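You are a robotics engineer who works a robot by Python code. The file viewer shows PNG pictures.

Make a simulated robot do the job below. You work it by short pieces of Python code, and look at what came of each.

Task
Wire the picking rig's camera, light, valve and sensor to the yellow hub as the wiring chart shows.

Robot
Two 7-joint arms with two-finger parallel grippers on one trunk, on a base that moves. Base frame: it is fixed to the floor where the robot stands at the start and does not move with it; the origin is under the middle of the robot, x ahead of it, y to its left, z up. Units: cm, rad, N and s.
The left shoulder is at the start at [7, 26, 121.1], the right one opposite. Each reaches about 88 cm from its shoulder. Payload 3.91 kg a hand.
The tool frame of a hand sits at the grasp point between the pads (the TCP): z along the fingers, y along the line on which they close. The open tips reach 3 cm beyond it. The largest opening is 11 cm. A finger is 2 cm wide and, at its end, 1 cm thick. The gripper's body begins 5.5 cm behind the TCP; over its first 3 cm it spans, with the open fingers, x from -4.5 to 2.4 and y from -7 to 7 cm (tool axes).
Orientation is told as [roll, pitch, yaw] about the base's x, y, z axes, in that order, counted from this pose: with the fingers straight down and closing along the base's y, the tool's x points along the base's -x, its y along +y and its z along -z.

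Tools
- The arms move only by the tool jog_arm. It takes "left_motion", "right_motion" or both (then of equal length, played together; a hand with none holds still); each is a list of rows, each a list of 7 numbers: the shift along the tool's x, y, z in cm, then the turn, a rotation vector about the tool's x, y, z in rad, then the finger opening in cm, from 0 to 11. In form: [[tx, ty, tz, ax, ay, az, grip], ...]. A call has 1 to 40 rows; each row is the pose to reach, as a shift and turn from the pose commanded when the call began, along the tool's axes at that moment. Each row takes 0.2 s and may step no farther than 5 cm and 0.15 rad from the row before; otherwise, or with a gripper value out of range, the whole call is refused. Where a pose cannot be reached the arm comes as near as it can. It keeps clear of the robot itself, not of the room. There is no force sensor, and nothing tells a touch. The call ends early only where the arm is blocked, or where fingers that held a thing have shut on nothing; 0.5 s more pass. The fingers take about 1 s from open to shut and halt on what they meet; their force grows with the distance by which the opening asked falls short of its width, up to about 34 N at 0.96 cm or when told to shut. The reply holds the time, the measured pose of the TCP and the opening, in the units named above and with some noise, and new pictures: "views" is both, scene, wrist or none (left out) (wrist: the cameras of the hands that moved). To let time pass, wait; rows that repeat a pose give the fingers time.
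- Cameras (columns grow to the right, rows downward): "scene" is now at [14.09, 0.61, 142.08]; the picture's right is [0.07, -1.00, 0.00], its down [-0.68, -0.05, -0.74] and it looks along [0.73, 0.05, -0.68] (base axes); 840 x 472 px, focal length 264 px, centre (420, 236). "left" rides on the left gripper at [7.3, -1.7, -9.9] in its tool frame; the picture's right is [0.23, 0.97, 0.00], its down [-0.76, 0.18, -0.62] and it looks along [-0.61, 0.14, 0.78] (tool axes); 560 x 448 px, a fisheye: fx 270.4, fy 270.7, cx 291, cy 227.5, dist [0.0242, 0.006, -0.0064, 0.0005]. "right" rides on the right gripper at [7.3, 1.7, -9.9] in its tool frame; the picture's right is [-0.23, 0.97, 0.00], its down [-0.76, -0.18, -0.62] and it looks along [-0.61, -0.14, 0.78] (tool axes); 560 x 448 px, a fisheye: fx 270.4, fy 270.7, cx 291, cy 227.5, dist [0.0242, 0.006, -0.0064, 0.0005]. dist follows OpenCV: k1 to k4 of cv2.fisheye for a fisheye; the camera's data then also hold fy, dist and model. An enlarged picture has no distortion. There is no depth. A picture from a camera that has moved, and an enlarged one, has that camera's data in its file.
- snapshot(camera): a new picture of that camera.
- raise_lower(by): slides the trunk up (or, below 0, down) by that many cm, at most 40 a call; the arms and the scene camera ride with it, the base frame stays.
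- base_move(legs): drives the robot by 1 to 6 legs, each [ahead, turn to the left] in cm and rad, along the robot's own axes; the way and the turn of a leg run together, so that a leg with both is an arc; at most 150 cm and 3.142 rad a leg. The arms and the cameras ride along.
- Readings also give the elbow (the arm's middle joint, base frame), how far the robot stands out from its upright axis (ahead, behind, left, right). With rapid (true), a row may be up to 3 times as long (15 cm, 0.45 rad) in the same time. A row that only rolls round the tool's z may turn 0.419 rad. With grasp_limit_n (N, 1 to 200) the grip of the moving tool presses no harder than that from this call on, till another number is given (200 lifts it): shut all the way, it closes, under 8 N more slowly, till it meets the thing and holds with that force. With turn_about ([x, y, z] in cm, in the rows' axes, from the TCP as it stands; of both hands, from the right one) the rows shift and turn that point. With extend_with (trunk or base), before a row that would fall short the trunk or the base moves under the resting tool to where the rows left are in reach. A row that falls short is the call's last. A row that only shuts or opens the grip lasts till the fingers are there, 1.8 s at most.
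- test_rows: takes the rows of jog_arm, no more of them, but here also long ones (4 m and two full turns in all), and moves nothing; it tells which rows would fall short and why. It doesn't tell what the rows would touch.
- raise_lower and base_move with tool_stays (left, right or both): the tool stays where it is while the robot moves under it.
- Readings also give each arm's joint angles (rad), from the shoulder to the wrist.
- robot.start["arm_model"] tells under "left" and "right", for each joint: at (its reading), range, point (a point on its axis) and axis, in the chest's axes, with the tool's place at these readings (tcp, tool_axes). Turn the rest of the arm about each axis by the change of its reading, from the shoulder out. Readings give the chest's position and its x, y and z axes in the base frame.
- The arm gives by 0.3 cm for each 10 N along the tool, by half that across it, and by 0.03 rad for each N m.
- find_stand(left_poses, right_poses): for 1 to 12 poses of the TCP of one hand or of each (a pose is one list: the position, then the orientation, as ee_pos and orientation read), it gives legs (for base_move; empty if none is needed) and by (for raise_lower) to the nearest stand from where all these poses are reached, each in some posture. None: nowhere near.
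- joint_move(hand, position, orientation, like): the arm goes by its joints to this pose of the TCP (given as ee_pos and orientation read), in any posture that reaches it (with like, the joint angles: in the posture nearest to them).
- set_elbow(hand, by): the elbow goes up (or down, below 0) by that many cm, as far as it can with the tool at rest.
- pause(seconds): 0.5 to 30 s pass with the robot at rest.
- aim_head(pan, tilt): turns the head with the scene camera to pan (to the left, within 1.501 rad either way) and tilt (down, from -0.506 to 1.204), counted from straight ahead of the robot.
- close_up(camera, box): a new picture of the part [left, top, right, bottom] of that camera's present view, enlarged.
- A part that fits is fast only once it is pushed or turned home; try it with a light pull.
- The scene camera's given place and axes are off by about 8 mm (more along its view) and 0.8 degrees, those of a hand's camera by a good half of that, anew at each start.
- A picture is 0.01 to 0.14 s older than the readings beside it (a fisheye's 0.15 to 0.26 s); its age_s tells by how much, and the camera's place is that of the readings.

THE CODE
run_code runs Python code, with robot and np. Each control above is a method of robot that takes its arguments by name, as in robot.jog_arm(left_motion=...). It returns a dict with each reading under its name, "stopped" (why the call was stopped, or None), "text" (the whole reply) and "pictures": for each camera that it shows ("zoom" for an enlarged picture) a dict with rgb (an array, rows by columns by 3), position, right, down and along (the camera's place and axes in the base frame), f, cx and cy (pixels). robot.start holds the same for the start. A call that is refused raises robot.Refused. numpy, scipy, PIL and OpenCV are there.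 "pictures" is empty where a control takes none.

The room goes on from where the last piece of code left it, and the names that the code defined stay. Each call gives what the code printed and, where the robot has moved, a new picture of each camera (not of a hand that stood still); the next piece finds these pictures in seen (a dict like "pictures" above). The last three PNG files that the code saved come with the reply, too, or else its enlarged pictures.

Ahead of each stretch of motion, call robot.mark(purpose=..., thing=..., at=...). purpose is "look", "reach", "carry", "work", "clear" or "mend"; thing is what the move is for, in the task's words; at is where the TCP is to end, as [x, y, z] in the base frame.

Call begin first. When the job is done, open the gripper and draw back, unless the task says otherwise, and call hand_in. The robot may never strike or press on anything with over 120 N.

Request:
begin()

```text
The code runs in /workdir/runs/start0.
time_s: 0.0
left_ee_pos: [58.72, 22.88, 113.11]
left_orientation: [-0.001, -0.001, -0.001]
left_gripper_width: 11.02
left_joint angles: [2.131, 0.365, -2.004, 1.395, -1.459, 0.548, 2.517]
left_elbow: [38.76, 36.93, 139.35]
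right_ee_pos: [35.73, -14.96, 119.6]
right_orientation: [0.001, -0.002, 0.001]
right_gripper_width: 10.97
right_joint angles: [2.393, 0.459, -1.635, 2.26, -1.288, 0.75, -2.824]
right_elbow: [31.33, -39.92, 146.76]
trunk travel left (down, up): [-72.1, 21.9]
robot x, y, heading: [0.08, -0.33, 0.001]
stands out: [63.8, 28.4, 45.0, 46.2]
chest position: [0.02, 0.05, 121.18]
chest axes: [[1.0, 0.0, -0.0002], [0.0, 1.0, 0.0], [0.0002, 0.0, 1.0]]
head pan, tilt: [0.068, 0.744]
at 0 s; pictures: scene, right, left
```

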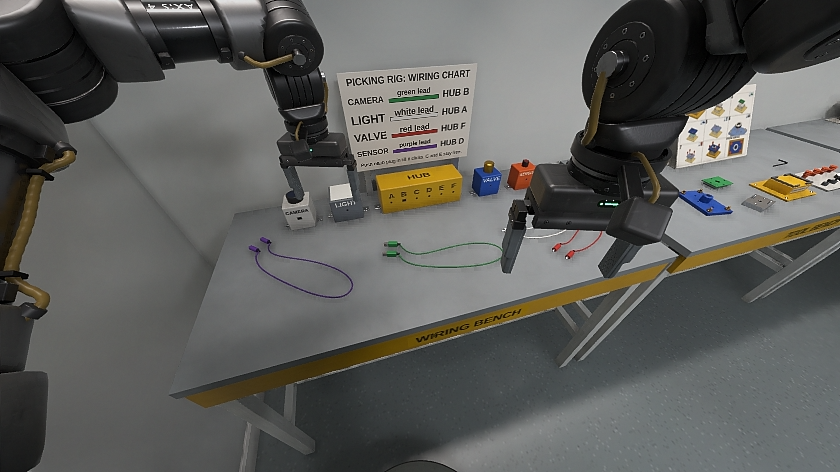

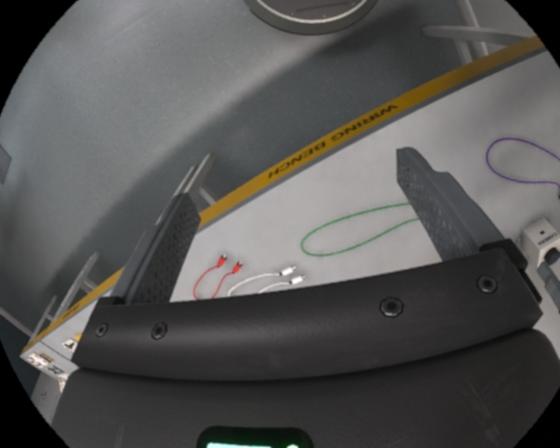

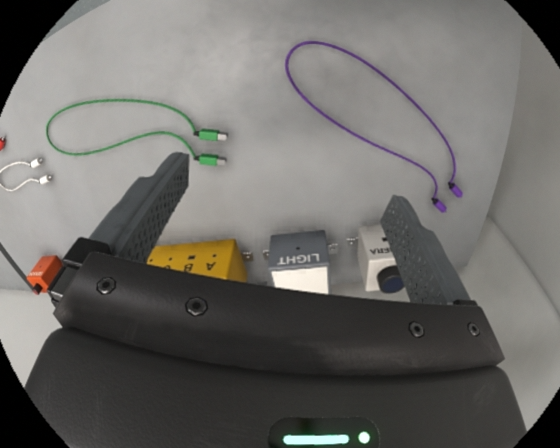

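```python
from PIL import Image
import json
print(robot.start.keys())
print(robot.start['arm_model'])
def save(p,name,scale=1):
    im=Image.fromarray(np.asarray(p['rgb']).astype(np.uint8))
    if scale!=1: im=im.resize((int(im.width*scale),int(im.height*scale)),Image.LANCZOS)
    im.save(name)
r=robot.close_up(camera='scene',box=[330,55,490,175]); save(r['pictures']['zoom'],'a.png')
print({k:(v if k!='rgb' else v.shape) for k,v in r['pictures']['zoom'].items()})
r=robot.close_up(camera='scene',box=[360,150,500,230]); save(r['pictures']['zoom'],'b.png')
r=robot.close_up(camera='scene',box=[265,170,405,250]); save(r['pictures']['zoom'],'c.png')
print(r['text'])
for c,p in robot.start['pictures'].items(): print(c,{k:(v if k!='rgb' else v.shape) for k,v in p.items()})
```

```text
dict_keys(['stopped', 'text', 'time_s', 'left_ee_pos', 'left_orientation', 'left_gripper_width', 'left_joint angles', 'left_elbow', 'right_ee_pos', 'right_orientation', 'right_gripper_width', 'right_joint angles', 'right_elbow', 'trunk travel left (down, up)', 'robot x, y, heading', 'stands out', 'chest position', 'chest axes', 'head pan, tilt', 'pictures', 'arm_model'])
{'left': {'at': [2.1314, 0.3646, -2.00381, 1.39522, -1.45997, 0.54734, 2.51764], 'range': [[-1.15192, 2.96706], [-0.40143, 2.56563], [-2.56563, 2.56563], [0.03491, 2.51327], [-1.46608, 1.46608], [-2.00713, 2.00713], [-3.00197, 3.00197]], 'point': [[6.98, 18.78, 0.01], [6.98, 26.01, 0.01], [15.96, 30.06, 5.65], [38.46, 36.88, 18.24], [55.18, 20.49, 17.69], [58.46, 22.85, 11.07], [58.46, 22.85, 5.57]], 'axis': [[0.0, -1.0, 0.0], [-0.5318, 0.0, 0.8468], [-0.7912, -0.3566, -0.4969], [0.356, 0.3921, -0.8483], [-0.6921, -0.4993, -0.5212], [-0.5846, 0.8113, -0.0008], [-0.0012, 0.0001, 1.0]], 'slides': [False, False, False, False, False,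 False, False], 'tcp': [58.48, 22.85, -7.93], 'tool_axes': [[-1.0, -0.0004, -0.0012], [-0.0004, 1.0, -0.0001], [0.0012, -0.0001, -1.0]]}, 'right': {'at': [2.39215, 0.45815, -1.63572, 2.2595, -1.28823, 0.75119, -2.82324], 'range': [[-1.15192, 2.96706], [-0.40143, 2.56563], [-2.56563, 2.56563], [0.03491, 2.51327], [-1.46608, 1.46608], [-2.00713, 2.00713], [-3.00197, 3.00197]], 'point': [[6.98, -18.78, 0.01], [6.98, -26.02, 0.01], [13.91, -31.04, 7.46], [31.17, -39.98, 25.72], [30.55, -16.71, 23.16], [35.59, -15.05, 17.5], [35.6, -15.04, 12.0]], 'axis': [[0.0, -1.0, 0.0], [0.7322, 0.0, -0.6811], [0.6109, -0.4423, 0.6567], [-0.7111, 0.0582, 0.7007], [0.6929, 0.2273, 0.6843], [-0.313, 0.9498, 0.0014], [0.0018, 0.0021, -1.0]], 'slides': [False, False, False, False, False, False, False], 'tcp': [35.62, -15.01, -1.5], 'tool_axes': [[-1.0, 0.0001, -0.0018], [0.0001, 1.0, 0.0021], [0.0018, 0.0021, -1.0]]}}
{'position': array([ 14.09,   0.61, 142.08]), 'right': array([ 0.0673, -0.9977,  0.    ]), 'down': array([-0.6753, -0.0456, -0.7362]), 'along': array([ 0.7345,  0.0496, -0.6768]), 'f': 1039.0, 'cx': 459.3, 'cy': 711.9, 'age_s': 0.038, 'rgb': (472, 840, 3)}
5.90 times; it has an f, cx and cy of its own
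scene {'position': array([ 14.09,   0.61, 142.08]), 'right': array([ 0.0673, -0.9977,  0.    ]), 'down': array([-0.6753, -0.0456, -0.7362]), 'along': array([ 0.7345,  0.0496, -0.6768]), 'f': 264.2, 'cx': 420.0, 'cy': 236.0, 'age_s': 0.038, 'rgb': (472, 840, 3)}
right {'position': array([ 28.29, -13.23, 129.51]), 'right': array([0.2265, 0.974 , 0.0012]), 'down': array([ 0.7605, -0.1776,  0.6246]), 'along': array([ 0.6085, -0.1405, -0.781 ]), 'f': 270.4, 'cx': 291.0, 'cy': 227.5, 'fy': 270.7, 'dist': array([ 0.0242,  0.006 , -0.0064,  0.0005]), 'model': 'fisheye', 'age_s': 0.182, 'rgb': (448, 560, 3)}
left {'position': array([ 51.16,  21.06, 122.92]), 'right': array([-2.277e-01,  9.738e-01, -6.000e-04]), 'down': array([0.7611, 0.1783, 0.6236]), 'along': array([ 0.6074,  0.1415, -0.7817]), 'f': 270.4, 'cx': 291.0, 'cy': 227.5, 'fy': 270.7, 'dist': array([ 0.0242,  0.006 , -0.0064,  0.0005]), 'model': 'fisheye', 'age_s': 0.239, 'rgb': (448, 560, 3)}
at 0 s; pictures: a.png, b.png, c.png
```

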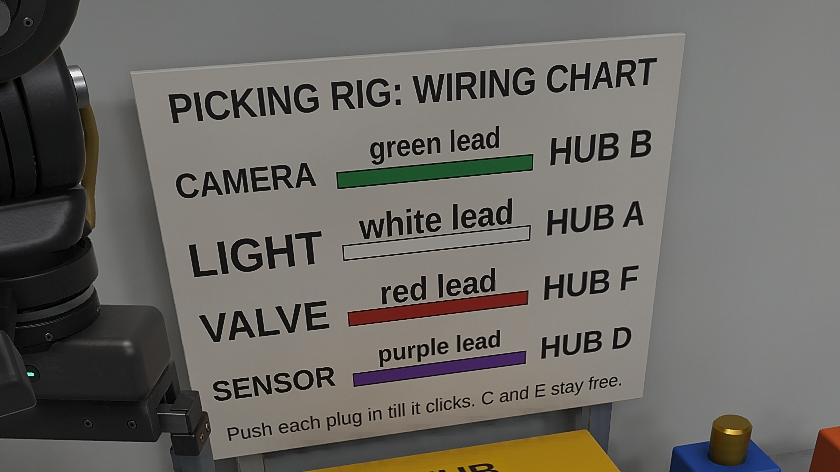

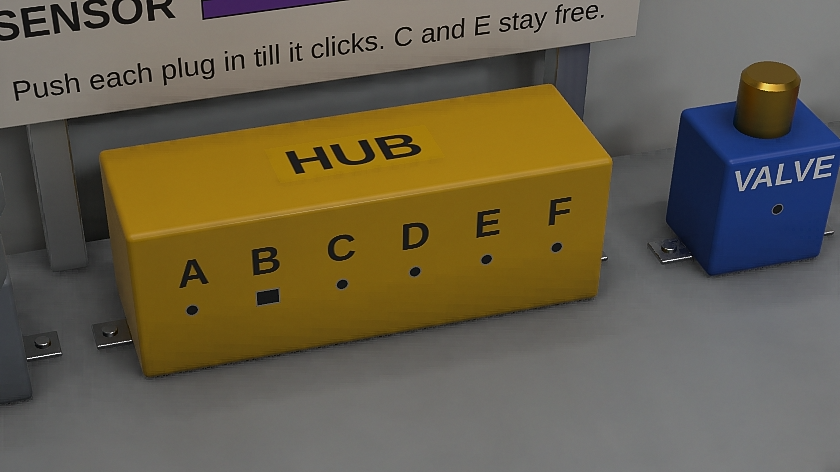

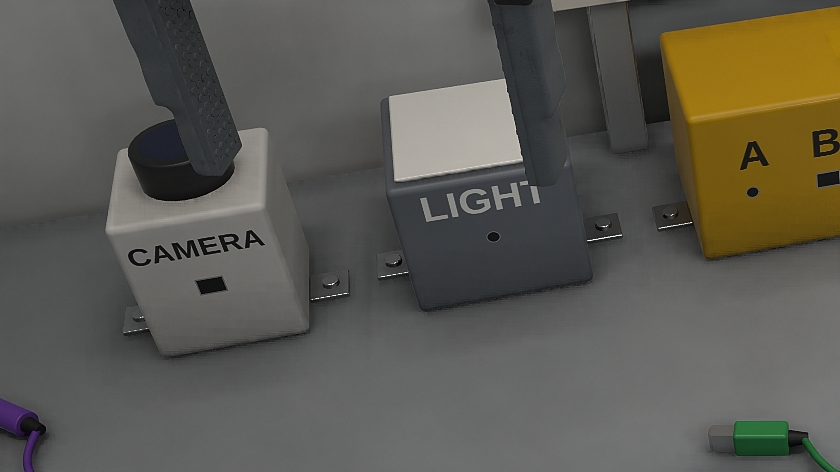

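```python
Z={}
def zoom(cam,box,name=None):
    r=robot.close_up(camera=cam,box=[int(round(b)) for b in box]); p=r['pictures']['zoom']
    if name: save(p,name+'.png'); Z[name]=p
    return p
zoom('scene',[235,215,375,294],'s_purple')
zoom('scene',[370,210,510,289],'s_green')
zoom('scene',[470,150,630,280],'s_red')
```

```text
at 0 s; pictures: s_purple.png, s_green.png, s_red.png
```

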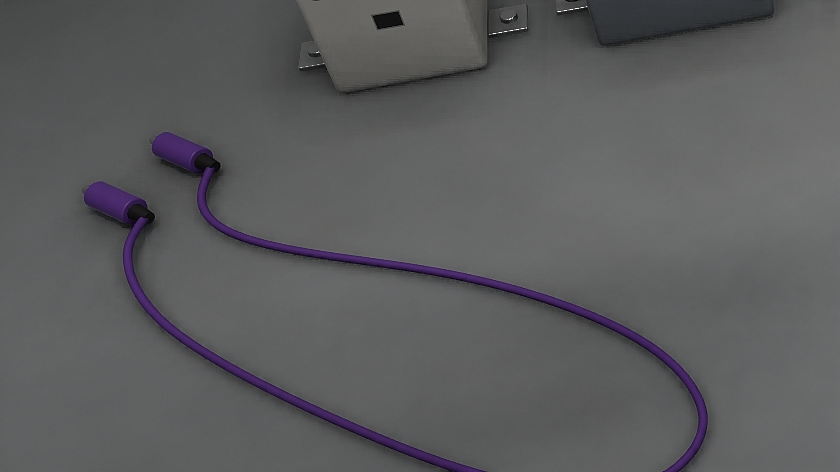

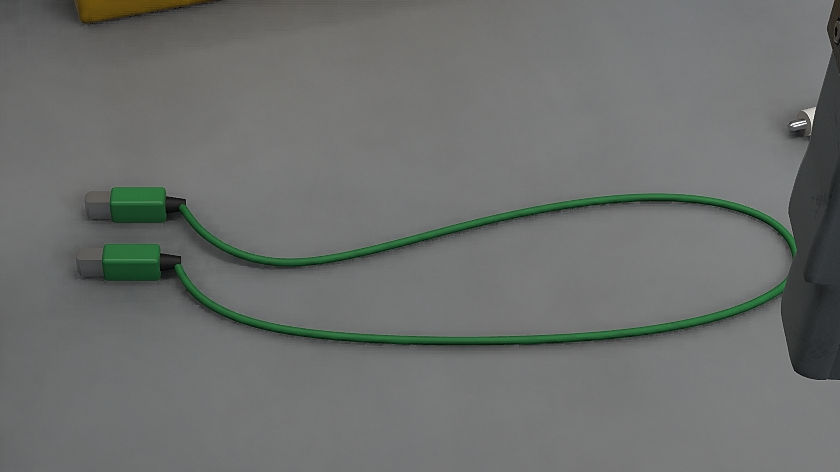

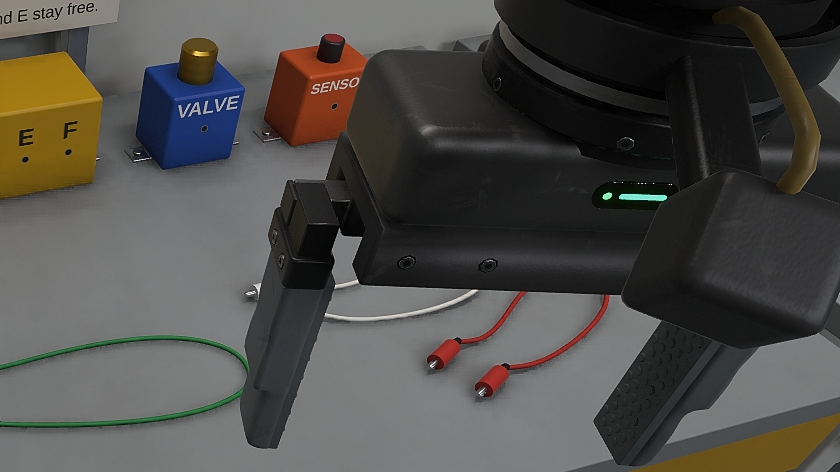

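```python
zoom('left',[165,105,265,185],'l_green')
zoom('left',[395,155,495,235],'l_purple')
zoom('right',[200,230,320,326],'r_redwhite')
for n in ['l_green','r_redwhite']: print({k:(v if k!='rgb' else v.shape) for k,v in Z[n].items()})
```

```text
{'position': array([ 51.16,  21.06, 122.92]), 'right': array([-2.277e-01,  9.738e-01, -6.000e-04]), 'down': array([0.7611, 0.1783, 0.6236]), 'along': array([ 0.6074,  0.1415, -0.7817]), 'f': 1273.6, 'cx': 683.8, 'cy': 712.8, 'age_s': 0.239, 'rgb': (560, 560, 3)}
{'position': array([ 28.29, -13.23, 129.51]), 'right': array([0.2265, 0.974 , 0.0012]), 'down': array([ 0.7605, -0.1776,  0.6246]), 'along': array([ 0.6085, -0.1405, -0.781 ]), 'f': 1174.3, 'cx': 427.8, 'cy': 42.9, 'age_s': 0.182, 'rgb': (560, 560, 3)}
at 0 s; pictures: l_green.png, l_purple.png, r_redwhite.png
```

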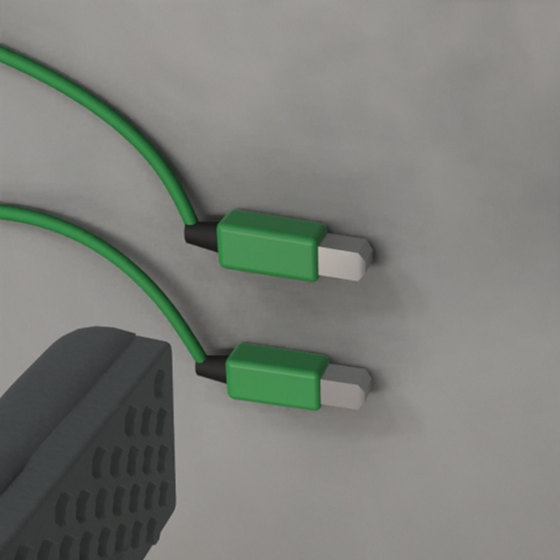

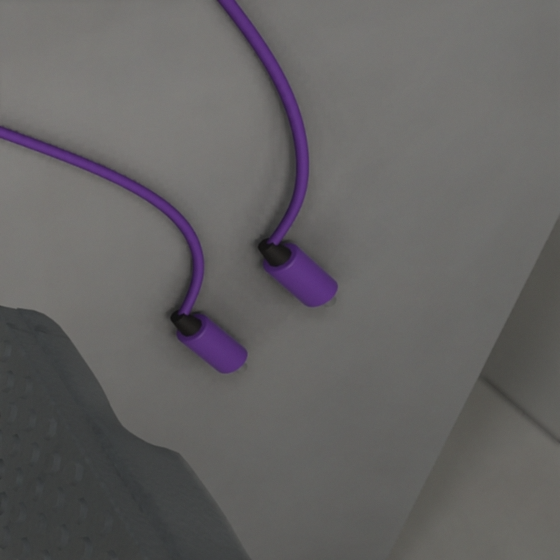

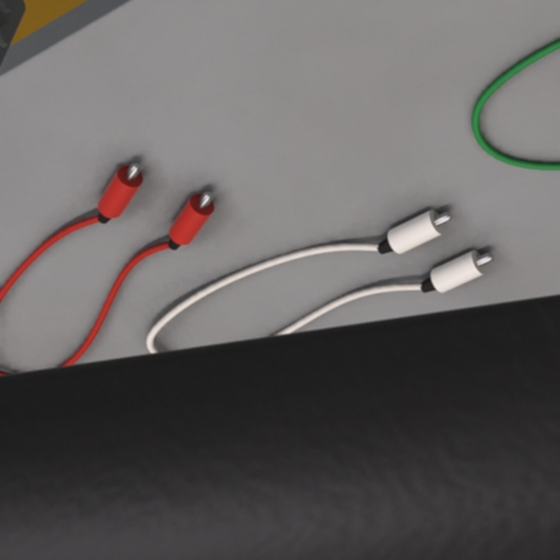

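```python
import cv2
from scipy.spatial.transform import Rotation as Rot
np.set_printoptions(precision=3,suppress=True,linewidth=150)
def ray(p,u,v):
    if p.get('model')=='fisheye':
        K=np.array([[p['f'],0,p['cx']],[0,p['fy'],p['cy']],[0,0,1.]])
        x,y=cv2.fisheye.undistortPoints(np.array([[[u,v]]],float),K,np.array(p['dist'],float))[0,0]
    else:
        x=(u-p['cx'])/p['f']; y=(v-p['cy'])/p['f']
    d=np.array(p['right'])*x+np.array(p['down'])*y+np.array(p['along'])
    return np.array(p['position'],float),d/np.linalg.norm(d)
def proj(p,X):
    d=np.array(X,float)-p['position']
    c=np.stack([d@p['right'],d@p['down'],d@p['along']],-1)
    if p.get('model')=='fisheye':
        r=np.hypot(c[...,0],c[...,1]); th=np.arctan2(r,c[...,2]); k=p['dist']
        td=th*(1+k[0]*th**2+k[1]*th**4+k[2]*th**6+k[3]*th**8)
        return np.stack([p['cx']+p['f']*td*c[...,0]/r,p['cy']+p['fy']*td*c[...,1]/r],-1)
    return np.stack([p['cx']+p['f']*c[...,0]/c[...,2],p['cy']+p['f']*c[...,1]/c[...,2]],-1)
def tri(*rs):
    A=np.zeros((3,3));b=np.zeros(3)
    for o,d in rs:
        M=np.eye(3)-np.outer(d,d);A+=M;b+=M@o
    X=np.linalg.solve(A,b)
    return X,[round(float(np.linalg.norm(np.cross(X-o,d))),2) for o,d in rs]
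def onz(r,z):
    o,d=r; return o+d*(z-o[2])/d[2]
print('green near',tri(ray(Z['s_green'],132,261),ray(Z['l_green'],272,244)))
print('green far',tri(ray(Z['s_green'],138,204),ray(Z['l_green'],277,376)))
print('purple near',tri(ray(Z['s_purple'],113,202),ray(Z['l_purple'],301,274)))
print('purple far',tri(ray(Z['s_purple'],180,152),ray(Z['l_purple'],212,342)))
print('red1',tri(ray(Z['s_red'],443,353),ray(Z['r_redwhite'],191,220)))
print('red2',tri(ray(Z['s_red'],492,380),ray(Z['r_redwhite'],120,192)))
zoom('scene',[385,183,425,213],'s_AB')
zoom('scene',[280,200,320,230],'s_cam')
zoom('left',[195,122,240,172],'l_green2')
```

```text
green near (array([65.581, 12.373, 87.013]), [0.25, 0.25])
green far (array([69.558, 12.641, 86.936]), [0.23, 0.23])
purple near (array([64.178, 52.112, 88.076]), [0.2, 0.2])
purple far (array([67.676, 50.558, 88.17 ]), [0.21, 0.21])
red1 (array([ 70.831, -35.65 ,  87.108]), [0.56, 0.56])
red2 (array([ 65.418, -36.744,  89.827]), [0.55, 0.55])
at 0 s; pictures: s_AB.png, s_cam.png, l_green2.png
```

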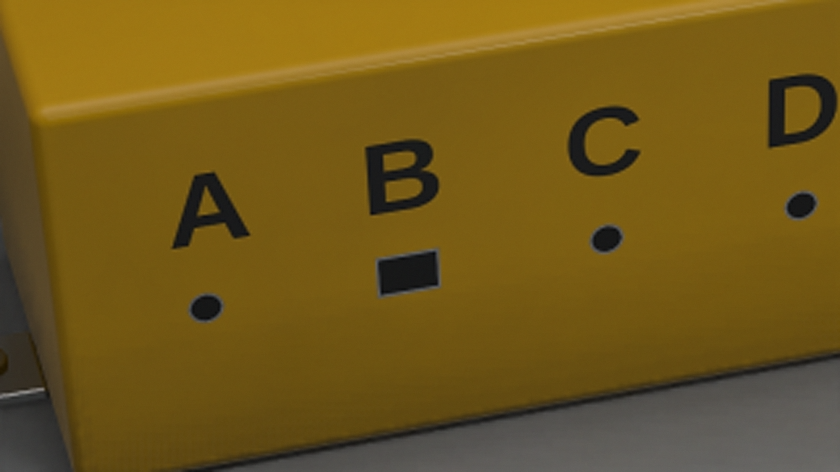

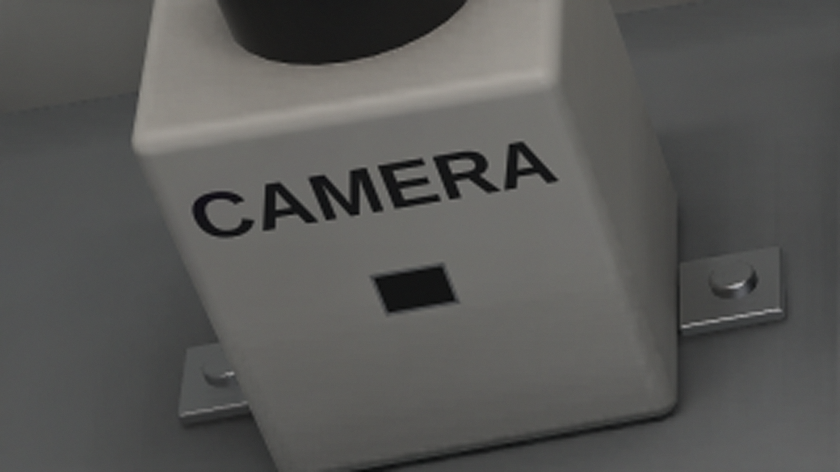

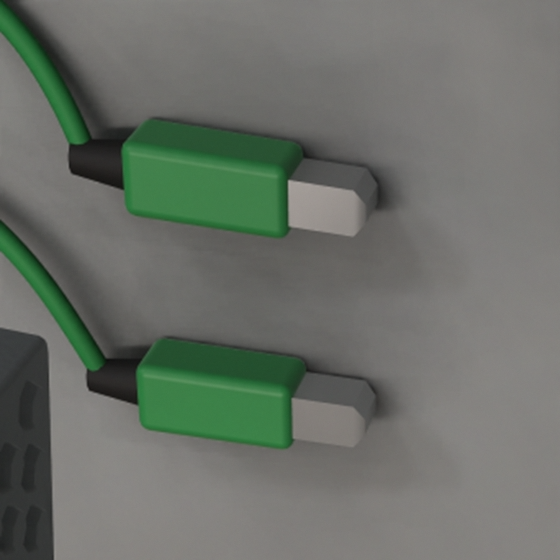

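```python
S0=robot.start['pictures']['scene'];L0=robot.start['pictures']['left'];R0=robot.start['pictures']['right']
Z['b']=zoom('scene',[360,150,500,230]);Z['c']=zoom('scene',[265,170,405,250])
zt=86.4
P=lambda p,u,v,z=zt: onz(ray(p,u,v),z)
print('hub BL,BR',P(Z['b'],147,377),P(Z['b'],599,297))
print('valve BL,BR',P(Z['b'],709,276),P(Z['b'],819,257))
print('cam BL,BR',P(Z['c'],165,357),P(Z['c'],309,333))
print('light BL,BR',P(Z['c'],423,311),P(Z['c'],593,281))
print('sensor BL',P(Z['s_red'],290,146))
print('bench front edge',P(S0,170,395),P(S0,675,258),'back',P(S0,235,212))
a=P(Z['c'],165,357);b=P(Z['b'],819,257);e=(a-b)/np.linalg.norm(a-b);n=np.array([e[1],-e[0],0]);print(e,n,np.arctan2(n[1],n[0]))
def onpl(r,p0,n):
    o,d=r;return o+d*((np.array(p0)-o)@n)/(d@n)
h0=P(Z['b'],147,377)
for nm,uv in dict(A=(192,310),B=(268,297),C=(342,284),D=(415,271.5),E=(486.5,259),F=(556.5,247),TL=(128,240),TR=(611,157)).items(): print(nm,onpl(ray(Z['b'],*uv),h0,n))
print('valve',onpl(ray(Z['b'],777,209),P(Z['b'],709,276),n))
print('cam',onpl(ray(Z['c'],212,285),P(Z['c'],165,357),n),onpl(ray(Z['c'],108,228),P(Z['c'],165,357),n))
print('light',onpl(ray(Z['c'],493,237),P(Z['c'],423,311),n),onpl(ray(Z['c'],387,190),P(Z['c'],423,311),n))
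print('sensor',onpl(ray(Z['s_red'],334,106),P(Z['s_red'],290,146),n))
print('B corners',[onpl(ray(Z['s_AB'],*uv),h0,n) for uv in [(378,261),(437,251),(439,285),(381,295)]])
print('chart leg',P(Z['b'],68,269), [onpl(ray(S0,*uv),P(Z['b'],68,269),n) for uv in [(337,73),(477,64),(466,156),(358,172)]])
zp=87.1
for nm,pp,pts in [('gnear',Z['s_green'],[(78,262),(104,262),(160,262),(181,262)]),('gfar',Z['s_green'],[(86,204),(111,204),(165,204),(186,204)]),
  ('pnear',Z['s_purple'],[(84,190),(150,216)]),('pfar',Z['s_purple'],[(152,140),(216,166)]),
  ('w1',Z['r_redwhite'],[(450,215),(435,222),(392,241),(381,247)]),('w2',Z['r_redwhite'],[(491,257),(477,264),(434,281),(424,287)]),
  ('r1',Z['r_redwhite'],[(207,196),(174,245)]),('r2',Z['r_redwhite'],[(135,166),(103,219)])]:
    q=np.array([P(pp,*uv,zp) for uv in pts]);d=q[0]-q[-1];print(nm,q[:,:2].round(1).tolist(),np.arctan2(d[1],d[0]).round(2),np.linalg.norm(np.diff(q,axis=0),axis=1))
def plen(pp,pts):
    q=np.array([P(pp,*uv,86.6) for uv in pts]);return np.linalg.norm(np.diff(q,axis=0),axis=1).sum(),q[:,:2].round(0).tolist()
print(plen(L0,[(452,184),(454,160),(440,128),(400,88),(360,60),(330,45),(305,42),(290,52),(287,70),(300,95),(340,125),(385,148),(420,165),(435,180),(435,200)]))
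print(plen(L0,[(196,133),(185,115),(160,103),(120,99),(80,102),(55,115),(47,132),(55,148),(80,154),(110,147),(140,135),(165,132),(185,142),(196,157)]))
save(zoom('right',[130,200,330,360]),'a.png')
save(zoom('left',[0,110,110,220]),'b.png')
```

```text
hub BL,BR [84.845 17.844 86.4  ] [94.7   -8.706 86.4  ]
valve BL,BR [ 97.468 -15.717  86.4  ] [100.102 -22.944  86.4  ]
cam BL,BR [74.347 45.629 86.4  ] [76.821 38.579 86.4  ]
light BL,BR [79.098 32.9   86.4  ] [82.381 24.024 86.4  ]
sensor BL [102.849 -29.628  86.4  ]
bench front edge [27.237 48.652 86.4  ] [ 70.156 -68.577  86.4  ] back [82.441 69.293 86.4  ]
[-0.352  0.936  0.   ] [0.936 0.352 0.   ] 0.35928897858557024
A [85.89  15.06  90.527]
B [87.451 10.904 90.526]
C [89.004  6.771 90.548]
D [90.567  2.609 90.549]
E [92.129 -1.551 90.567]
F [93.691 -5.709 90.568]
TL [84.789 17.991 95.765]
TR [94.699 -8.392 96.14 ]
valve [ 98.844 -19.381  90.575]
cam [75.619 42.242 90.54 ] [74.339 45.65  95.047]
light [80.718 28.587 90.551] [79.064 32.991 94.633]
sensor [104.272 -33.416  90.511]
B corners [array([87.225, 11.506, 90.96 ]), array([87.683, 10.287, 90.959]), array([87.687, 10.276, 90.073]), array([87.234, 11.482, 90.073])]
chart leg [95.525 24.705 86.4  ] [array([ 94.163,  28.329, 126.306]), array([108.636, -10.205, 126.369]), array([108.697, -10.367,  96.913]), array([94.486, 27.471, 96.659])]
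gnear [[65.5, 14.8], [65.6, 13.5], [65.8, 10.9], [65.8, 9.8]] 1.64 [1.247 2.685 1.007]
gfar [[69.5, 15.1], [69.5, 13.8], [69.7, 11.1], [69.8, 10.1]] 1.64 [1.245 2.689 1.046]
pnear [[65.7, 54.6], [64.2, 50.5]] 1.22 [4.423]
pfar [[69.4, 53.1], [67.8, 49.0]] 1.2 [4.478]
w1 [[72.8, -22.3], [73.2, -23.2], [74.1, -25.8], [74.4, -26.5]] 1.94 [0.948 2.728 0.766]
w2 [[76.6, -20.9], [77.0, -21.7], [77.8, -24.3], [78.2, -25.0]] 1.94 [0.937 2.729 0.751]
r1 [[68.6, -34.2], [71.7, -37.2]] 2.38 [4.354]
r2 [[65.7, -37.0], [69.0, -40.2]] 2.38 [4.509]
(np.float64(72.51498823769823), [[64.0, 52.0], [60.0, 50.0], [56.0, 45.0], [53.0, 36.0], [51.0, 30.0], [50.0, 26.0], [51.0, 23.0], [52.0, 21.0], [55.0, 21.0], [58.0, 24.0], [60.0, 30.0], [62.0, 38.0], [63.0, 44.0], [64.0, 48.0], [68.0, 51.0]])
(np.float64(66.88682149303649), [[66.0, 10.0], [63.0, 9.0], [62.0, 5.0], [62.0, -2.0], [63.0, -10.0], [65.0, -16.0], [68.0, -19.0], [71.0, -18.0], [72.0, -11.0], [70.0, -5.0], [67.0, 1.0], [66.0, 6.0], [67.0, 9.0], [69.0, 11.0]])
at 0 s; pictures: a.png, b.png
```

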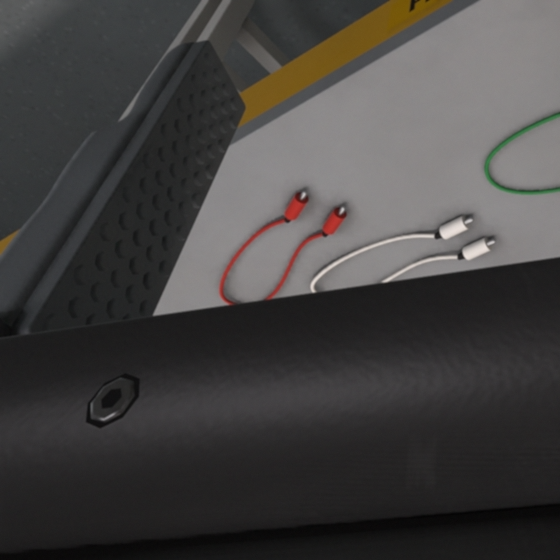

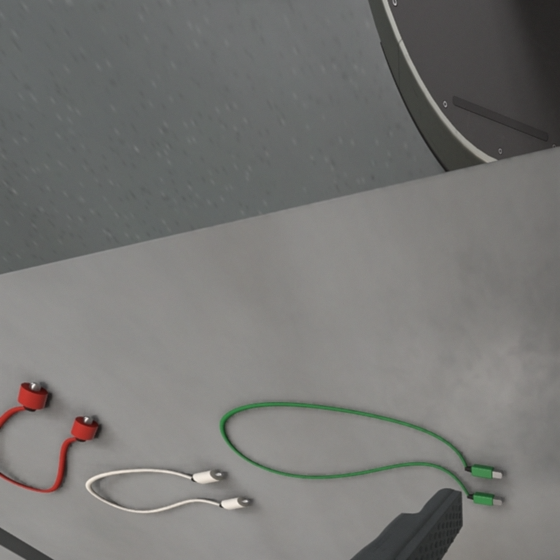

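```python
from scipy.optimize import least_squares
AM=robot.start['arm_model']
R0m=np.diag([-1.,1,-1])
def Rori(o): return Rot.from_euler('xyz',o).as_matrix()@R0m
def ori(R): return Rot.from_matrix(R@R0m).as_euler('xyz')
def rodr(a,t):
    K=np.array([[0,-a[2],a[1]],[a[2],0,-a[0]],[-a[1],a[0],0]]);return np.eye(3)+np.sin(t)*K+(1-np.cos(t))*K@K
for h in AM:
    AM[h]['ax']=[np.array(a)/np.linalg.norm(a) for a in AM[h]['axis']];AM[h]['pt']=np.array(AM[h]['point'])
def fk(h,q):
    m=AM[h];R=np.eye(3);t=np.zeros(3);pts=[]
    for i in range(7):
        p=m['pt'][i];pts.append(R@p+t)
        Ri=rodr(m['ax'][i],q[i]-m['at'][i]);t=R@(p-Ri@p)+t;R=R@Ri
    return R@np.array(m['tcp'])+t,R@np.array(m['tool_axes']).T,np.array(pts)
def ik(h,p,R,q0,w=0.02,qref=None):
    rg=np.array(AM[h]['range']);mid=rg.mean(1);half=(rg[:,1]-rg[:,0])/2
    def f(q):
        pp,RR,_=fk(h,q)
        reg=w*((q-mid)/half)**3 if qref is None else w*(q-qref)
        return np.r_[(pp-p)*0.1,Rot.from_matrix(RR@R.T).as_rotvec()*2,reg]
    s=least_squares(f,np.clip(q0,rg[:,0]+1e-3,rg[:,1]-1e-3),bounds=(rg[:,0],rg[:,1]),max_nfev=60)
    return s.x,np.linalg.norm(s.fun[:6]),np.min(np.minimum(s.x-rg[:,0],rg[:,1]-s.x))
for h in AM: print(h,fk(h,np.zeros(7)))
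rng=np.random.default_rng(0)
def allik(h,p,R,n=12):
    rg=np.array(AM[h]['range']);out=[]
    for i in range(n):
        q,e,m=ik(h,p,R,rng.uniform(rg[:,0],rg[:,1]))
        if e<0.01 and not any(np.abs(q-o[0]).max()<0.2 for o in out): out.append((q,m))
    return sorted(out,key=lambda o:-o[1])
T=dict(cam=(84,13,93,0),light=(84,-1.5,93,0),B=(84,-20.4,93,0),F=(84,-38,93,0),sens=(84,-67.8,93,0),pur=(81,25,89.5,.85),gr=(67,-12,89.5,1.28),wh=(62,-48.7,89.5,1.58),red=(51,-59,89.5,2.02))
import time;t0=time.time()
a0,b0=18,-14
for h,names in (('left',['gr','cam','B','pur']),('right',['gr','wh','red','light','B','F','sens'])):
    for nm in names:
        a,b,z,y=T[nm]
        for q,m in allik(h,np.array([a-a0,b-b0,z-121.2]),Rori([0,-0.3,y]),8): print(h,nm,q.round(2),round(m,2),fk(h,q)[2][3].round(0))
print(time.time()-t0)
```

```text
left (array([  6.999,  26.011, -87.8  ]), array([[-1.,  0.,  0.],
       [ 0.,  1.,  0.],
       [-0.,  0., -1.]]), array([[  6.98 ,  18.78 ,   0.01 ],
       [  6.98 ,  26.01 ,   0.01 ],
       [  6.982,  26.013, -11.341],
       [ 10.085,  26.008, -37.83 ],
       [  6.986,  26.015, -61.044],
       [  6.988,  26.013, -68.8  ],
       [  6.994,  26.009, -74.3  ]]))
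right (array([  6.987, -26.012, -87.794]), array([[-1.,  0.,  0.],
       [ 0.,  1., -0.],
       [-0., -0., -1.]]), array([[  6.98 , -18.78 ,   0.01 ],
       [  6.98 , -26.02 ,   0.01 ],
       [  6.982, -26.022, -11.336],
       [ 10.087, -26.023, -37.824],
       [  6.983, -26.024, -61.036],
       [  6.987, -26.015, -68.794],
       [  6.989, -26.014, -74.294]]))
left gr [ 1.81 -0.26 -2.19  1.51 -1.21  0.23 -1.72] 0.15 [42. 14.  7.]
left cam [ 1.67  0.52 -1.87  1.39 -1.15 -0.1   2.44] 0.32 [41. 42.  2.]
left cam [ 0.72  0.07 -0.12  1.51  0.31 -1.94 -0.2 ] 0.07 [ 34.  28. -26.]
left B [ 1.12 -0.35 -0.34  0.68 -1.13 -1.54  1.61] 0.05 [ 40.  12. -13.]
left B [ 1.56 -0.36 -1.74  0.51 -1.29 -0.09  2.45] 0.04 [41. 10. -1.]
left B [ 0.97 -0.37 -0.32  0.92 -0.65 -1.69  1.13] 0.03 [ 37.  11. -17.]
left pur [ 1.69 -0.33  2.06  1.43  0.85  0.09 -1.87] 0.08 [44. 17.  3.]
left pur [ 0.64  0.25 -0.09  1.5   0.12 -1.93  0.69] 0.08 [ 32.  35. -27.]
right gr [ 1.6   0.13 -1.85  1.72 -1.01 -0.1   1.86] 0.46 [ 45. -28.   0.]
right wh [ 1.6   1.08 -1.86  1.99 -1.1   0.1   0.89] 0.37 [ 27. -58.  -0.]
right wh [ 1.91 -0.06  2.34  1.99  1.05  0.11  1.34] 0.22 [ 43. -26.  11.]
right wh [-1.05  2.3   0.42  2.02 -0.51  0.19  1.  ] 0.1 [ 31. -53.  11.]
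right red [ 1.61  1.41 -1.85  2.08 -1.29  0.18  0.21] 0.18 [ 16. -63.  -1.]
right B [ 1.64  0.06 -1.84  1.14 -1.22 -0.1   2.67] 0.24 [ 45. -25.   2.]
right B [ 0.82 -0.15 -0.51  1.32  0.45 -1.87  0.09] 0.13 [ 36. -19. -23.]
right F [ 1.67  0.46 -1.87  1.38 -1.15 -0.11  2.5 ] 0.31 [ 42. -40.   2.]
right F [ 0.73  0.04 -0.19  1.51  0.33 -1.94 -0.15] 0.07 [ 34. -27. -26.]
right sens [ 1.61  0.83 -1.82  0.93 -1.11  0.12  1.72] 0.36 [ 35. -52.   0.]
right sens [ 1.51  0.83 -1.56  0.87 -1.22 -0.02  1.6 ] 0.24 [ 35. -52.  -2.]
right sens [ 0.86  0.31  0.35  1.15  0.28 -1.79 -0.73] 0.22 [ 36. -38. -21.]
right sens [ 0.9   0.3   0.63  1.08 -0.68 -1.79 -0.01] 0.22 [ 36. -39. -20.]
right sens [ 1.61  0.18  1.81  0.85  1.26 -0.07 -2.62] 0.21 [ 44. -36.   1.]
3.4634010791778564
at 0 s; pictures: none, as the robot has not moved
```

```python
PSI=0.357
def B2(p,psi=None):
    psi=PSI if psi is None else psi
    p=np.array(p,float);return p@rodr([0,0,1],psi)
def W(p,psi=None):
    psi=PSI if psi is None else psi
    p=np.array(p,float);return p@rodr([0,0,1],psi).T
n=W([1,0,0]);e=W([0,1,0])
print('bench corners',B2(P(S0,170,395)),B2(P(S0,675,258)),B2(P(S0,235,212)))
for aw in (101.5,103,106): print('corner',[B2(onpl(ray(S0,*uv),n*aw,n)) for uv in [(90,120),(150,190),(213,268)]])
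print('base front',[P(R0,u,v,z) for z in (20,30) for u,v in [(247,4),(310,34),(375,6)]],[P(S0,420,461,z) for z in (20,30)])
# device heights
p=Z['b']
v0=P(p,709,276)
tl=onpl(ray(p,725,168),v0,n);print('valve top front',B2(tl),'top back',B2(P(p,681,111,tl[2])),'knob base front',B2(P(p,763,137,tl[2])))
kb=P(p,763,137,tl[2]);print('knob top front',B2(onpl(ray(p,772,93),kb,n)))
p=Z['c'];v0=P(p,165,357)
tl=onpl(ray(p,108,228),v0,n);kb=P(p,188,199,tl[2]);print('cam',B2(tl),B2(kb),B2(onpl(ray(p,176,167),kb,n)))
p=Z['s_red'];v0=P(p,290,146)
tl=onpl(ray(p,304,80),v0,n);kb=P(p,329,63,tl[2]);print('sens',B2(tl),B2(kb),B2(onpl(ray(p,333,44),kb,n)))
save(zoom('right',[200,0,560,200]),'a.png')
save(zoom('scene',[0,230,420,472]),'b.png')
save(zoom('scene',[400,230,840,472]),'c.png')
def pose(a,b,z,y,t): return list(W([a,b,z]))+[0,-t,y+PSI]
T['valve']=(84,-52.8,93,0)
r=robot.find_stand(right_poses=[pose(*T[k],0.12) for k in T]);print(r['text'])
r=robot.find_stand(right_poses=[pose(*T[k],0.12) for k in T if k!='sens']);print(r['text'])
```

```text
bench corners [42.521 36.066 86.4  ] [ 41.768 -88.77   86.4  ] [101.458  36.114  86.4  ]
corner [array([101.5  ,  54.625, 118.96 ]), array([101.5  ,  53.996,  98.557]), array([101.5  ,  54.048,  62.771])]
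corner [array([103.   ,  55.629, 118.567]), array([103.   ,  54.989,  97.816]), array([103.   ,  55.043,  61.42 ])]
corner [array([106.   ,  57.638, 117.779]), array([106.   ,  56.977,  96.333]), array([106.   ,  57.032,  58.719])]
base front [array([  9.357, -25.019,  20.   ]), array([26.469, -5.489, 20.   ]), array([19.07 , 20.797, 20.   ]), array([ 11.086, -23.942,  30.   ]), array([26.635, -6.196, 30.   ]), array([19.912, 17.69 , 30.   ])] [array([29.015,  1.618, 20.   ]), array([27.793,  1.535, 30.   ])]
valve top front [ 85.83  -48.551  94.135] top back [ 92.926 -49.025  94.135] knob base front [ 88.511 -52.441  94.135]
knob top front [ 88.511 -52.47   97.075]
cam [85.605 16.792 95.046] [87.082 13.055 95.046] [87.082 13.035 97.019]
sens [ 86.011 -63.146  94.24 ] [ 88.361 -67.525  94.24 ] [ 88.361 -67.33   96.377]
legs: [[22.5, 0.0], [0.0, 1.047]]
by: 0.0
legs: [[0.0, 0.588], [27.04, 0.0], [0.0, -0.065]]
by: -10.0
at 0 s; pictures: scene, a.png, b.png, c.png
```

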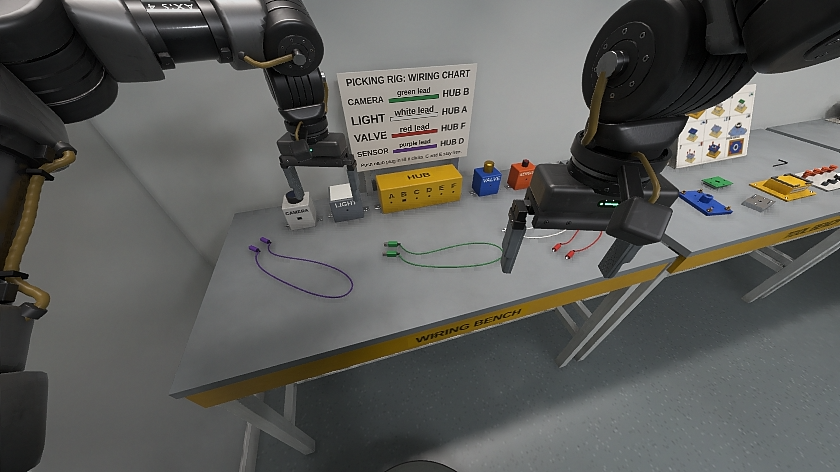

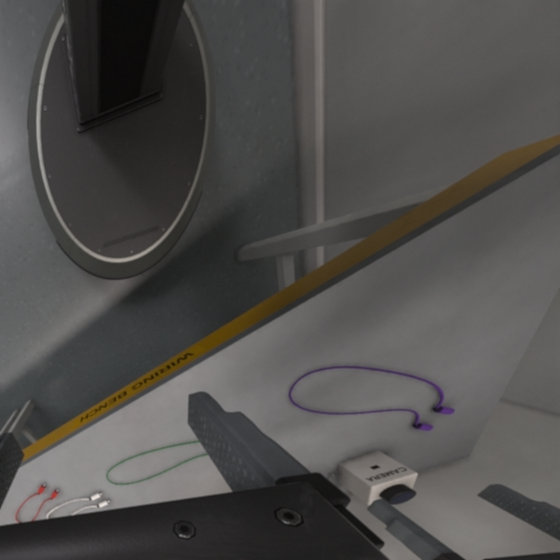

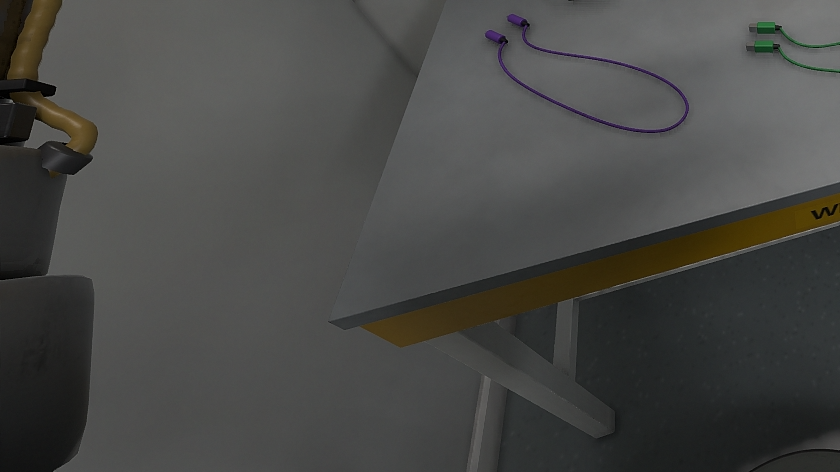

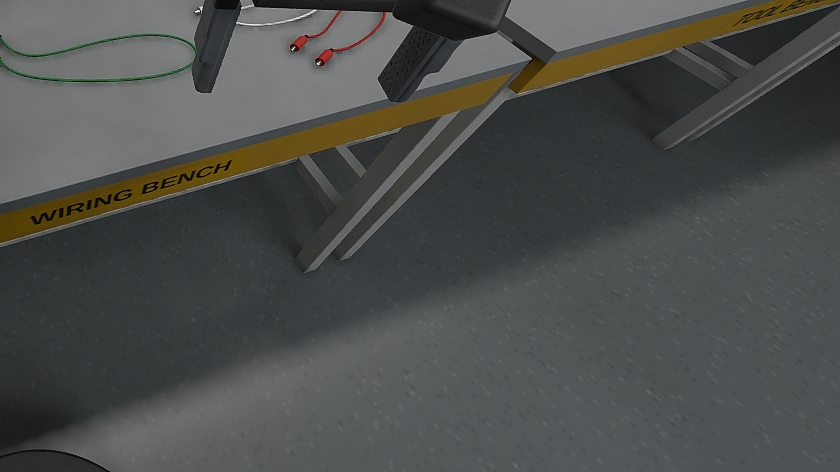

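```python
p=zoom('right',[200,0,560,200])
for z in (20,25,30): print(z,'column',P(p,78,130,z),P(p,162,97,z),'rim',[np.hypot(*P(p,u,v,z)[:2]).round(1) for u,v in [(38,130),(100,261),(208,90)]])
print('leg',B2(P(p,240,255,0)),'wall foot',B2(P(p,298,100,0)),B2(P(p,300,200,0)))
save(zoom('right',[230,0,400,60]),'a.png')
T=dict(gr=(67,-12,89.6,1.28),cam=(84.2,13,93,0),B=(84.2,-20.4,93,0),wh=(60.4,-48.7,89.6,1.58),light=(84.2,-1.5,93,0),red=(49.5,-59.7,89.6,2.02),valve=(84.2,-52.8,93,0),F=(84.2,-38,93,0),pur=(82,23.8,89.6,.85),purup=(80,22,97,.85),sens=(84.2,-67.8,93,0))
def ev(a0,b0,hd,z0,tilt,verbose=False):
    ms=[]
    for k,(a,b,z,y) in T.items():
        pp=rodr([0,0,1],-hd)@np.array([a-a0,b-b0,z-z0])
        q,er,m=ik('right',pp,Rori([0,-tilt,y-hd]),np.array([1.4,0.6,-1.6,1.3,-1.0,-0.2,1.5]))
        if verbose: print(k,q.round(2),round(er,3),round(m,2),(rodr([0,0,1],hd)@fk('right',q)[2][3]+[a0,b0,z0]).round(0))
        ms.append(m if er<0.005 else -er)
    return round(min(ms),2),list(T)[int(np.argmin(ms))]
for a0 in (21,24):
  for hd in (0.4,0.6,0.8):
    b0=-21.5-(7*np.sin(hd)-26*np.cos(hd))
    print(a0,hd,round(b0,1),[(z0,t,ev(a0,b0,hd,z0,t)) for z0 in (121.2,131) for t in (0,0.12)])
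```

```text
20 column [ -8.38 -10.59  20.  ] [-8.16  13.536 20.   ] rim [np.float64(24.6), np.float64(23.0), np.float64(26.6)]
25 column [ -6.706 -10.71   25.   ] [-6.495 12.314 25.   ] rim [np.float64(23.5), np.float64(23.4), np.float64(24.5)]
30 column [ -5.032 -10.831  30.   ] [-4.831 11.092 30.   ] rim [np.float64(22.4), np.float64(23.7), np.float64(22.5)]
leg [46.422 35.888  0.   ] wall foot [17.769 59.531  0.   ] [42.858 58.713  0.   ]
21 0.4 -0.3 [(121.2, 0, (np.float64(-0.11), 'sens')), (121.2, 0.12, (np.float64(0.0), 'light')), (131, 0, (np.float64(-0.08), 'pur')), (131, 0.12, (np.float64(0.06), 'light'))]
21 0.6 -4.0 [(121.2, 0, (np.float64(-0.09), 'light')), (121.2, 0.12, (np.float64(-0.21), 'light')), (131, 0, (np.float64(0.0), 'light')), (131, 0.12, (np.float64(-0.01), 'light'))]
21 0.8 -8.4 [(121.2, 0, (np.float64(-0.26), 'light')), (121.2, 0.12, (np.float64(-0.37), 'light')), (131, 0, (np.float64(-0.06), 'light')), (131, 0.12, (np.float64(-0.16), 'light'))]
24 0.4 -0.3 [(121.2, 0, (np.float64(-0.04), 'light')), (121.2, 0.12, (np.float64(-0.16), 'light')), (131, 0, (np.float64(0.01), 'light')), (131, 0.12, (np.float64(0.0), 'light'))]
24 0.6 -4.0 [(121.2, 0, (np.float64(-0.25), 'light')), (121.2, 0.12, (np.float64(-0.36), 'light')), (131, 0, (np.float64(-0.06), 'light')), (131, 0.12, (np.float64(-0.16), 'light'))]
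24 0.8 -8.4 [(121.2, 0, (np.float64(-0.41), 'light')), (121.2, 0.12, (np.float64(-0.52), 'light')), (131, 0, (np.float64(-0.21), 'light')), (131, 0.12, (np.float64(-0.31), 'light'))]
at 0 s; pictures: a.png
```

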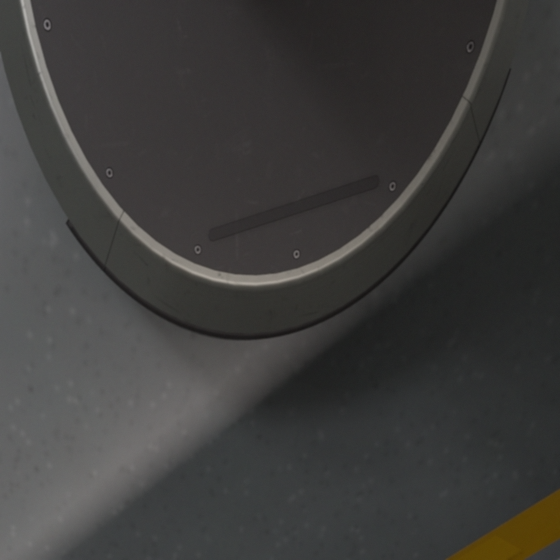

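```python
def ev(a0,b0,hd,z0,tilt,verbose=False):
    ms=[]
    for k,(a,b,z,y) in T.items():
        pp=rodr([0,0,1],-hd)@np.array([a-a0,b-b0,z-z0])
        best=None
        for q0 in ([0.6,0.1,0,1.2,0,-1.7,-y],[0.6,0.5,0.8,1.4,0,-1.7,-y-0.6]):
            q,er,m=ik('right',pp,Rori([0,-tilt,y-hd]),np.array(q0))
            s=m if er<0.005 else -er
            if best is None or s>best[0]: best=(s,q,er,m)
        s,q,er,m=best
        if verbose: print(k,q.round(2),round(er,3),round(m,2),(rodr([0,0,1],hd)@fk('right',q)[2][3]+[a0,b0,z0]).round(0))
        ms.append(s)
    o=np.argsort(ms)[:2]
    return [(round(float(ms[i]),2),list(T)[i]) for i in o]
for a0,hd in ((24,0.3),(27,0.3),(22,0.5),(25,0.5)):
    b0=-21.5-(7*np.sin(hd)-26*np.cos(hd))
    for z0 in (131,138):
        print(a0,hd,round(b0,1),[(z0,t,ev(a0,b0,hd,z0,t)) for t in (0,0.15,0.3)])
ev(25,-2,0.5,138,0.15,True)
```

```text
24 0.3 1.3 [(131, 0, [(-0.29, 'gr'), (-0.29, 'B')]), (131, 0.15, [(-0.5, 'red'), (-0.48, 'wh')]), (131, 0.3, [(-0.73, 'red'), (-0.69, 'wh')])]
24 0.3 1.3 [(138, 0, [(-0.08, 'sens'), (-0.04, 'pur')]), (138, 0.15, [(-0.08, 'red'), (-0.07, 'wh')]), (138, 0.3, [(-0.29, 'red'), (-0.27, 'wh')])]
27 0.3 1.3 [(131, 0, [(-0.36, 'B'), (-0.33, 'red')]), (131, 0.15, [(-0.54, 'red'), (-0.5, 'wh')]), (131, 0.3, [(-0.75, 'red'), (-0.72, 'wh')])]
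27 0.3 1.3 [(138, 0, [(0.02, 'B'), (0.02, 'red')]), (138, 0.15, [(-0.12, 'red'), (-0.1, 'wh')]), (138, 0.3, [(-0.32, 'red'), (-0.31, 'wh')])]
22 0.5 -2.0 [(131, 0, [(-0.34, 'B'), (-0.32, 'red')]), (131, 0.15, [(-0.53, 'red'), (-0.49, 'wh')]), (131, 0.3, [(-0.75, 'red'), (-0.71, 'wh')])]
22 0.5 -2.0 [(138, 0, [(0.02, 'red'), (0.03, 'B')]), (138, 0.15, [(-0.11, 'red'), (-0.09, 'wh')]), (138, 0.3, [(-0.31, 'red'), (-0.3, 'wh')])]
25 0.5 -2.0 [(131, 0, [(-0.4, 'B'), (-0.36, 'red')]), (131, 0.15, [(-0.56, 'red'), (-0.51, 'wh')]), (131, 0.3, [(-0.77, 'red'), (-0.73, 'wh')])]
25 0.5 -2.0 [(138, 0, [(0.0, 'B'), (0.0, 'red')]), (138, 0.15, [(-0.14, 'red'), (-0.11, 'wh')]), (138, 0.3, [(-0.33, 'red'), (-0.33, 'wh')])]
gr [-0.23  0.15 -0.13  2.17  0.73 -1.87 -1.31] 0.0 0.14 [ 41. -29. 101.]
cam [ 0.51 -0.03 -0.43  1.35  0.38 -1.75  0.53] 0.0 0.26 [ 61.  -9. 107.]
B [ 0.09  0.18  0.28  1.87  0.37 -1.88 -0.13] 0.0 0.12 [ 53. -25. 101.]
wh [ 0.07  0.01  1.62  1.91 -0.   -2.01 -2.69] 0.11 0.0 [ 47. -23. 100.]
light [ 0.29  0.14 -0.21  1.7   0.35 -1.85  0.35] 0.0 0.15 [ 58. -19. 103.]
red [ 0.06  0.27  2.18  1.64 -0.7  -2.01 -3.  ] 0.141 0.0 [ 50. -32. 102.]
valve [ 0.23  0.38  1.18  1.46  0.15 -1.78 -0.85] 0.0 0.23 [ 59. -32. 105.]
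F [ 0.15  0.19  0.85  1.76  0.23 -1.86 -0.58] 0.0 0.15 [ 55. -26. 102.]
pur [ 0.82 -0.1  -0.49  0.74 -0.95 -1.23  1.02] 0.0 0.31 [ 67.  -3. 114.]
purup [ 0.58 -0.19 -0.45  1.3   0.43 -1.77 -0.28] 0.0 0.21 [ 59.  -3. 109.]
sens [ 0.38  0.8   1.32  0.71  0.68 -1.44 -1.58] 0.0 0.56 [ 66. -42. 116.]
at 0 s; pictures: none, as the robot has not moved
```

```python
def ev2(TT,a0,b0,hd,z0):
    print('stand',a0,b0,hd,z0,'shoulder',(rodr([0,0,1],hd)@[7,-26,0]+[a0,b0,0]).round(1))
    for k,(a,b,z,y,tilt) in TT.items():
        pp=rodr([0,0,1],-hd)@np.array([a-a0,b-b0,z-z0])
        q,er,m=ik('right',pp,Rori([0,-tilt,y-hd]),np.array([1.6,0.9,-1.6,1.3,-1.0,-0.2,1.5-y]))
        print('  ',k,q.round(2),round(er,3),round(m,2),(rodr([0,0,1],hd)@fk('right',q)[2][3]+[a0,b0,z0]).round(0))
T1=dict(gr=(67,-12,89.6,1.28,.2),cam=(84,13,93,0,.2),campre=(79,13,94,0,.2),B=(84,-20.4,93,0,.1),Bpre=(79,-20.4,94,0,.1),wh=(60.4,-48.7,89.6,1.58,.05),light=(84.2,-1.5,93,0,.05),lightpre=(79,-1.5,94,0,.05),Apre=(79,-16,94,0,.05))
T2=dict(red=(49.5,-59.7,89.6,2.02,.1),valve=(84.2,-52.8,93,0,.1),Fpre=(79,-38,94,0,.1),pur=(82,23.8,89.6,.85,.1),Dpre=(79,-29.3,94,0,.1),sens=(84.2,-67.8,93,0,.1))
for z0 in (126,132): ev2(T1,17,1,0.42,z0)
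for z0 in (126,132): ev2(T2,31,-1,0.42,z0)
```

```text
stand 17 1 0.42 126 shoulder [ 34.  -19.9   0. ]
   gr [ 1.45  1.04 -1.86  2.2  -1.09 -0.32  1.79] 0.0 0.31 [ 66. -39. 123.]
   cam [ 1.55  0.18 -1.82  1.06 -1.28 -0.09  2.88] 0.0 0.12 [ 70.  -8. 124.]
   campre [ 1.47  0.23 -1.6   1.26 -1.47 -0.26  3.  ] 0.04 0.0 [ 70. -10. 122.]
   B [ 1.65  0.99 -1.95  1.6  -1.21 -0.05  2.6 ] 0.0 0.26 [ 67. -38. 127.]
   Bpre [ 1.71  1.06 -1.99  1.84 -1.23 -0.11  2.76] 0.0 0.24 [ 66. -40. 128.]
   wh [ 0.24  1.91 -1.21  1.96 -0.55  0.04  0.55] 0.0 0.55 [ 48. -54. 136.]
   light [ 1.63  0.53 -1.95  1.36 -1.22  0.07  2.84] 0.0 0.17 [ 72. -21. 127.]
   lightpre [ 1.59  0.6  -1.8   1.61 -1.34 -0.04  3.  ] 0.001 0.0 [ 72. -24. 126.]
   Apre [ 1.72  0.93 -2.02  1.8  -1.22 -0.03  2.84] 0.0 0.16 [ 68. -36. 128.]
stand 17 1 0.42 132 shoulder [ 34.  -19.9   0. ]
   gr [ 1.2   1.02 -1.72  2.07 -1.02 -0.41  1.63] 0.0 0.44 [ 65. -39. 123.]
   cam [ 1.37  0.16 -1.64  0.9  -1.29 -0.28  2.71] 0.0 0.18 [ 69.  -8. 124.]
   campre [ 1.43  0.21 -1.75  1.22 -1.3  -0.26  3.  ] 0.0 0.0 [ 70.  -9. 126.]
   B [ 1.43  0.97 -1.8   1.51 -1.16 -0.14  2.52] 0.0 0.31 [ 67. -37. 128.]
   Bpre [ 1.47  1.04 -1.85  1.75 -1.17 -0.21  2.68] 0.0 0.29 [ 66. -40. 129.]
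   wh [ 0.1   1.77 -1.17  1.86 -0.47 -0.01  0.53] 0.0 0.65 [ 50. -54. 137.]
   light [ 1.46  0.51 -1.85  1.25 -1.21 -0.03  2.74] 0.0 0.26 [ 72. -21. 127.]
   lightpre [ 1.5   0.57 -1.89  1.53 -1.21 -0.09  2.96] 0.0 0.04 [ 72. -23. 129.]
   Apre [ 1.5   0.92 -1.89  1.7  -1.18 -0.14  2.76] 0.0 0.24 [ 68. -36. 129.]
stand 31 -1 0.42 126 shoulder [ 48.  -21.9   0. ]
   red [ 0.28  1.99 -2.24  1.98  0.3   0.11 -0.3 ] 0.001 0.33 [ 57. -57. 138.]
   valve [ 0.26  1.84 -0.94  1.75 -0.79  0.1   2.07] 0.0 0.68 [ 63. -56. 134.]
   Fpre [-0.15  1.87 -0.45  2.25 -0.85 -0.21  2.57] 0.0 0.27 [ 67. -54. 135.]
   pur [ 1.52 -0.1  -1.9   1.15 -1.19  0.01  2.42] 0.0 0.28 [ 79.  -1. 123.]
   Dpre [ 1.69  1.39 -1.97  2.36 -1.34 -0.28  2.93] 0.001 0.07 [ 72. -52. 126.]
   sens [ 0.25  1.79 -1.1   1.21 -0.7   0.46  1.72] 0.0 0.76 [ 63. -56. 132.]
stand 31 -1 0.42 132 shoulder [ 48.  -21.9   0. ]
   red [-0.41  1.72 -1.82  1.86  0.65  0.01 -0.14] 0.0 0.66 [ 64. -56. 135.]
   valve [ 0.26  1.71 -1.    1.66 -0.73  0.03  2.02] 0.0 0.73 [ 64. -56. 135.]
   Fpre [-0.06  1.63 -0.51  2.14 -0.98 -0.33  2.46] 0.0 0.37 [ 66. -55. 132.]
   pur [ 1.36 -0.12 -1.82  0.99 -1.19 -0.12  2.26] 0.0 0.27 [ 78.  -0. 123.]
   Dpre [ 1.29  1.36 -1.76  2.25 -1.2  -0.42  2.81] 0.001 0.19 [ 72. -51. 129.]
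   sens [ 0.2   1.66 -1.11  1.11 -0.63  0.43  1.71] 0.0 0.83 [ 65. -56. 133.]
at 0 s; pictures: none, as the robot has not moved
```

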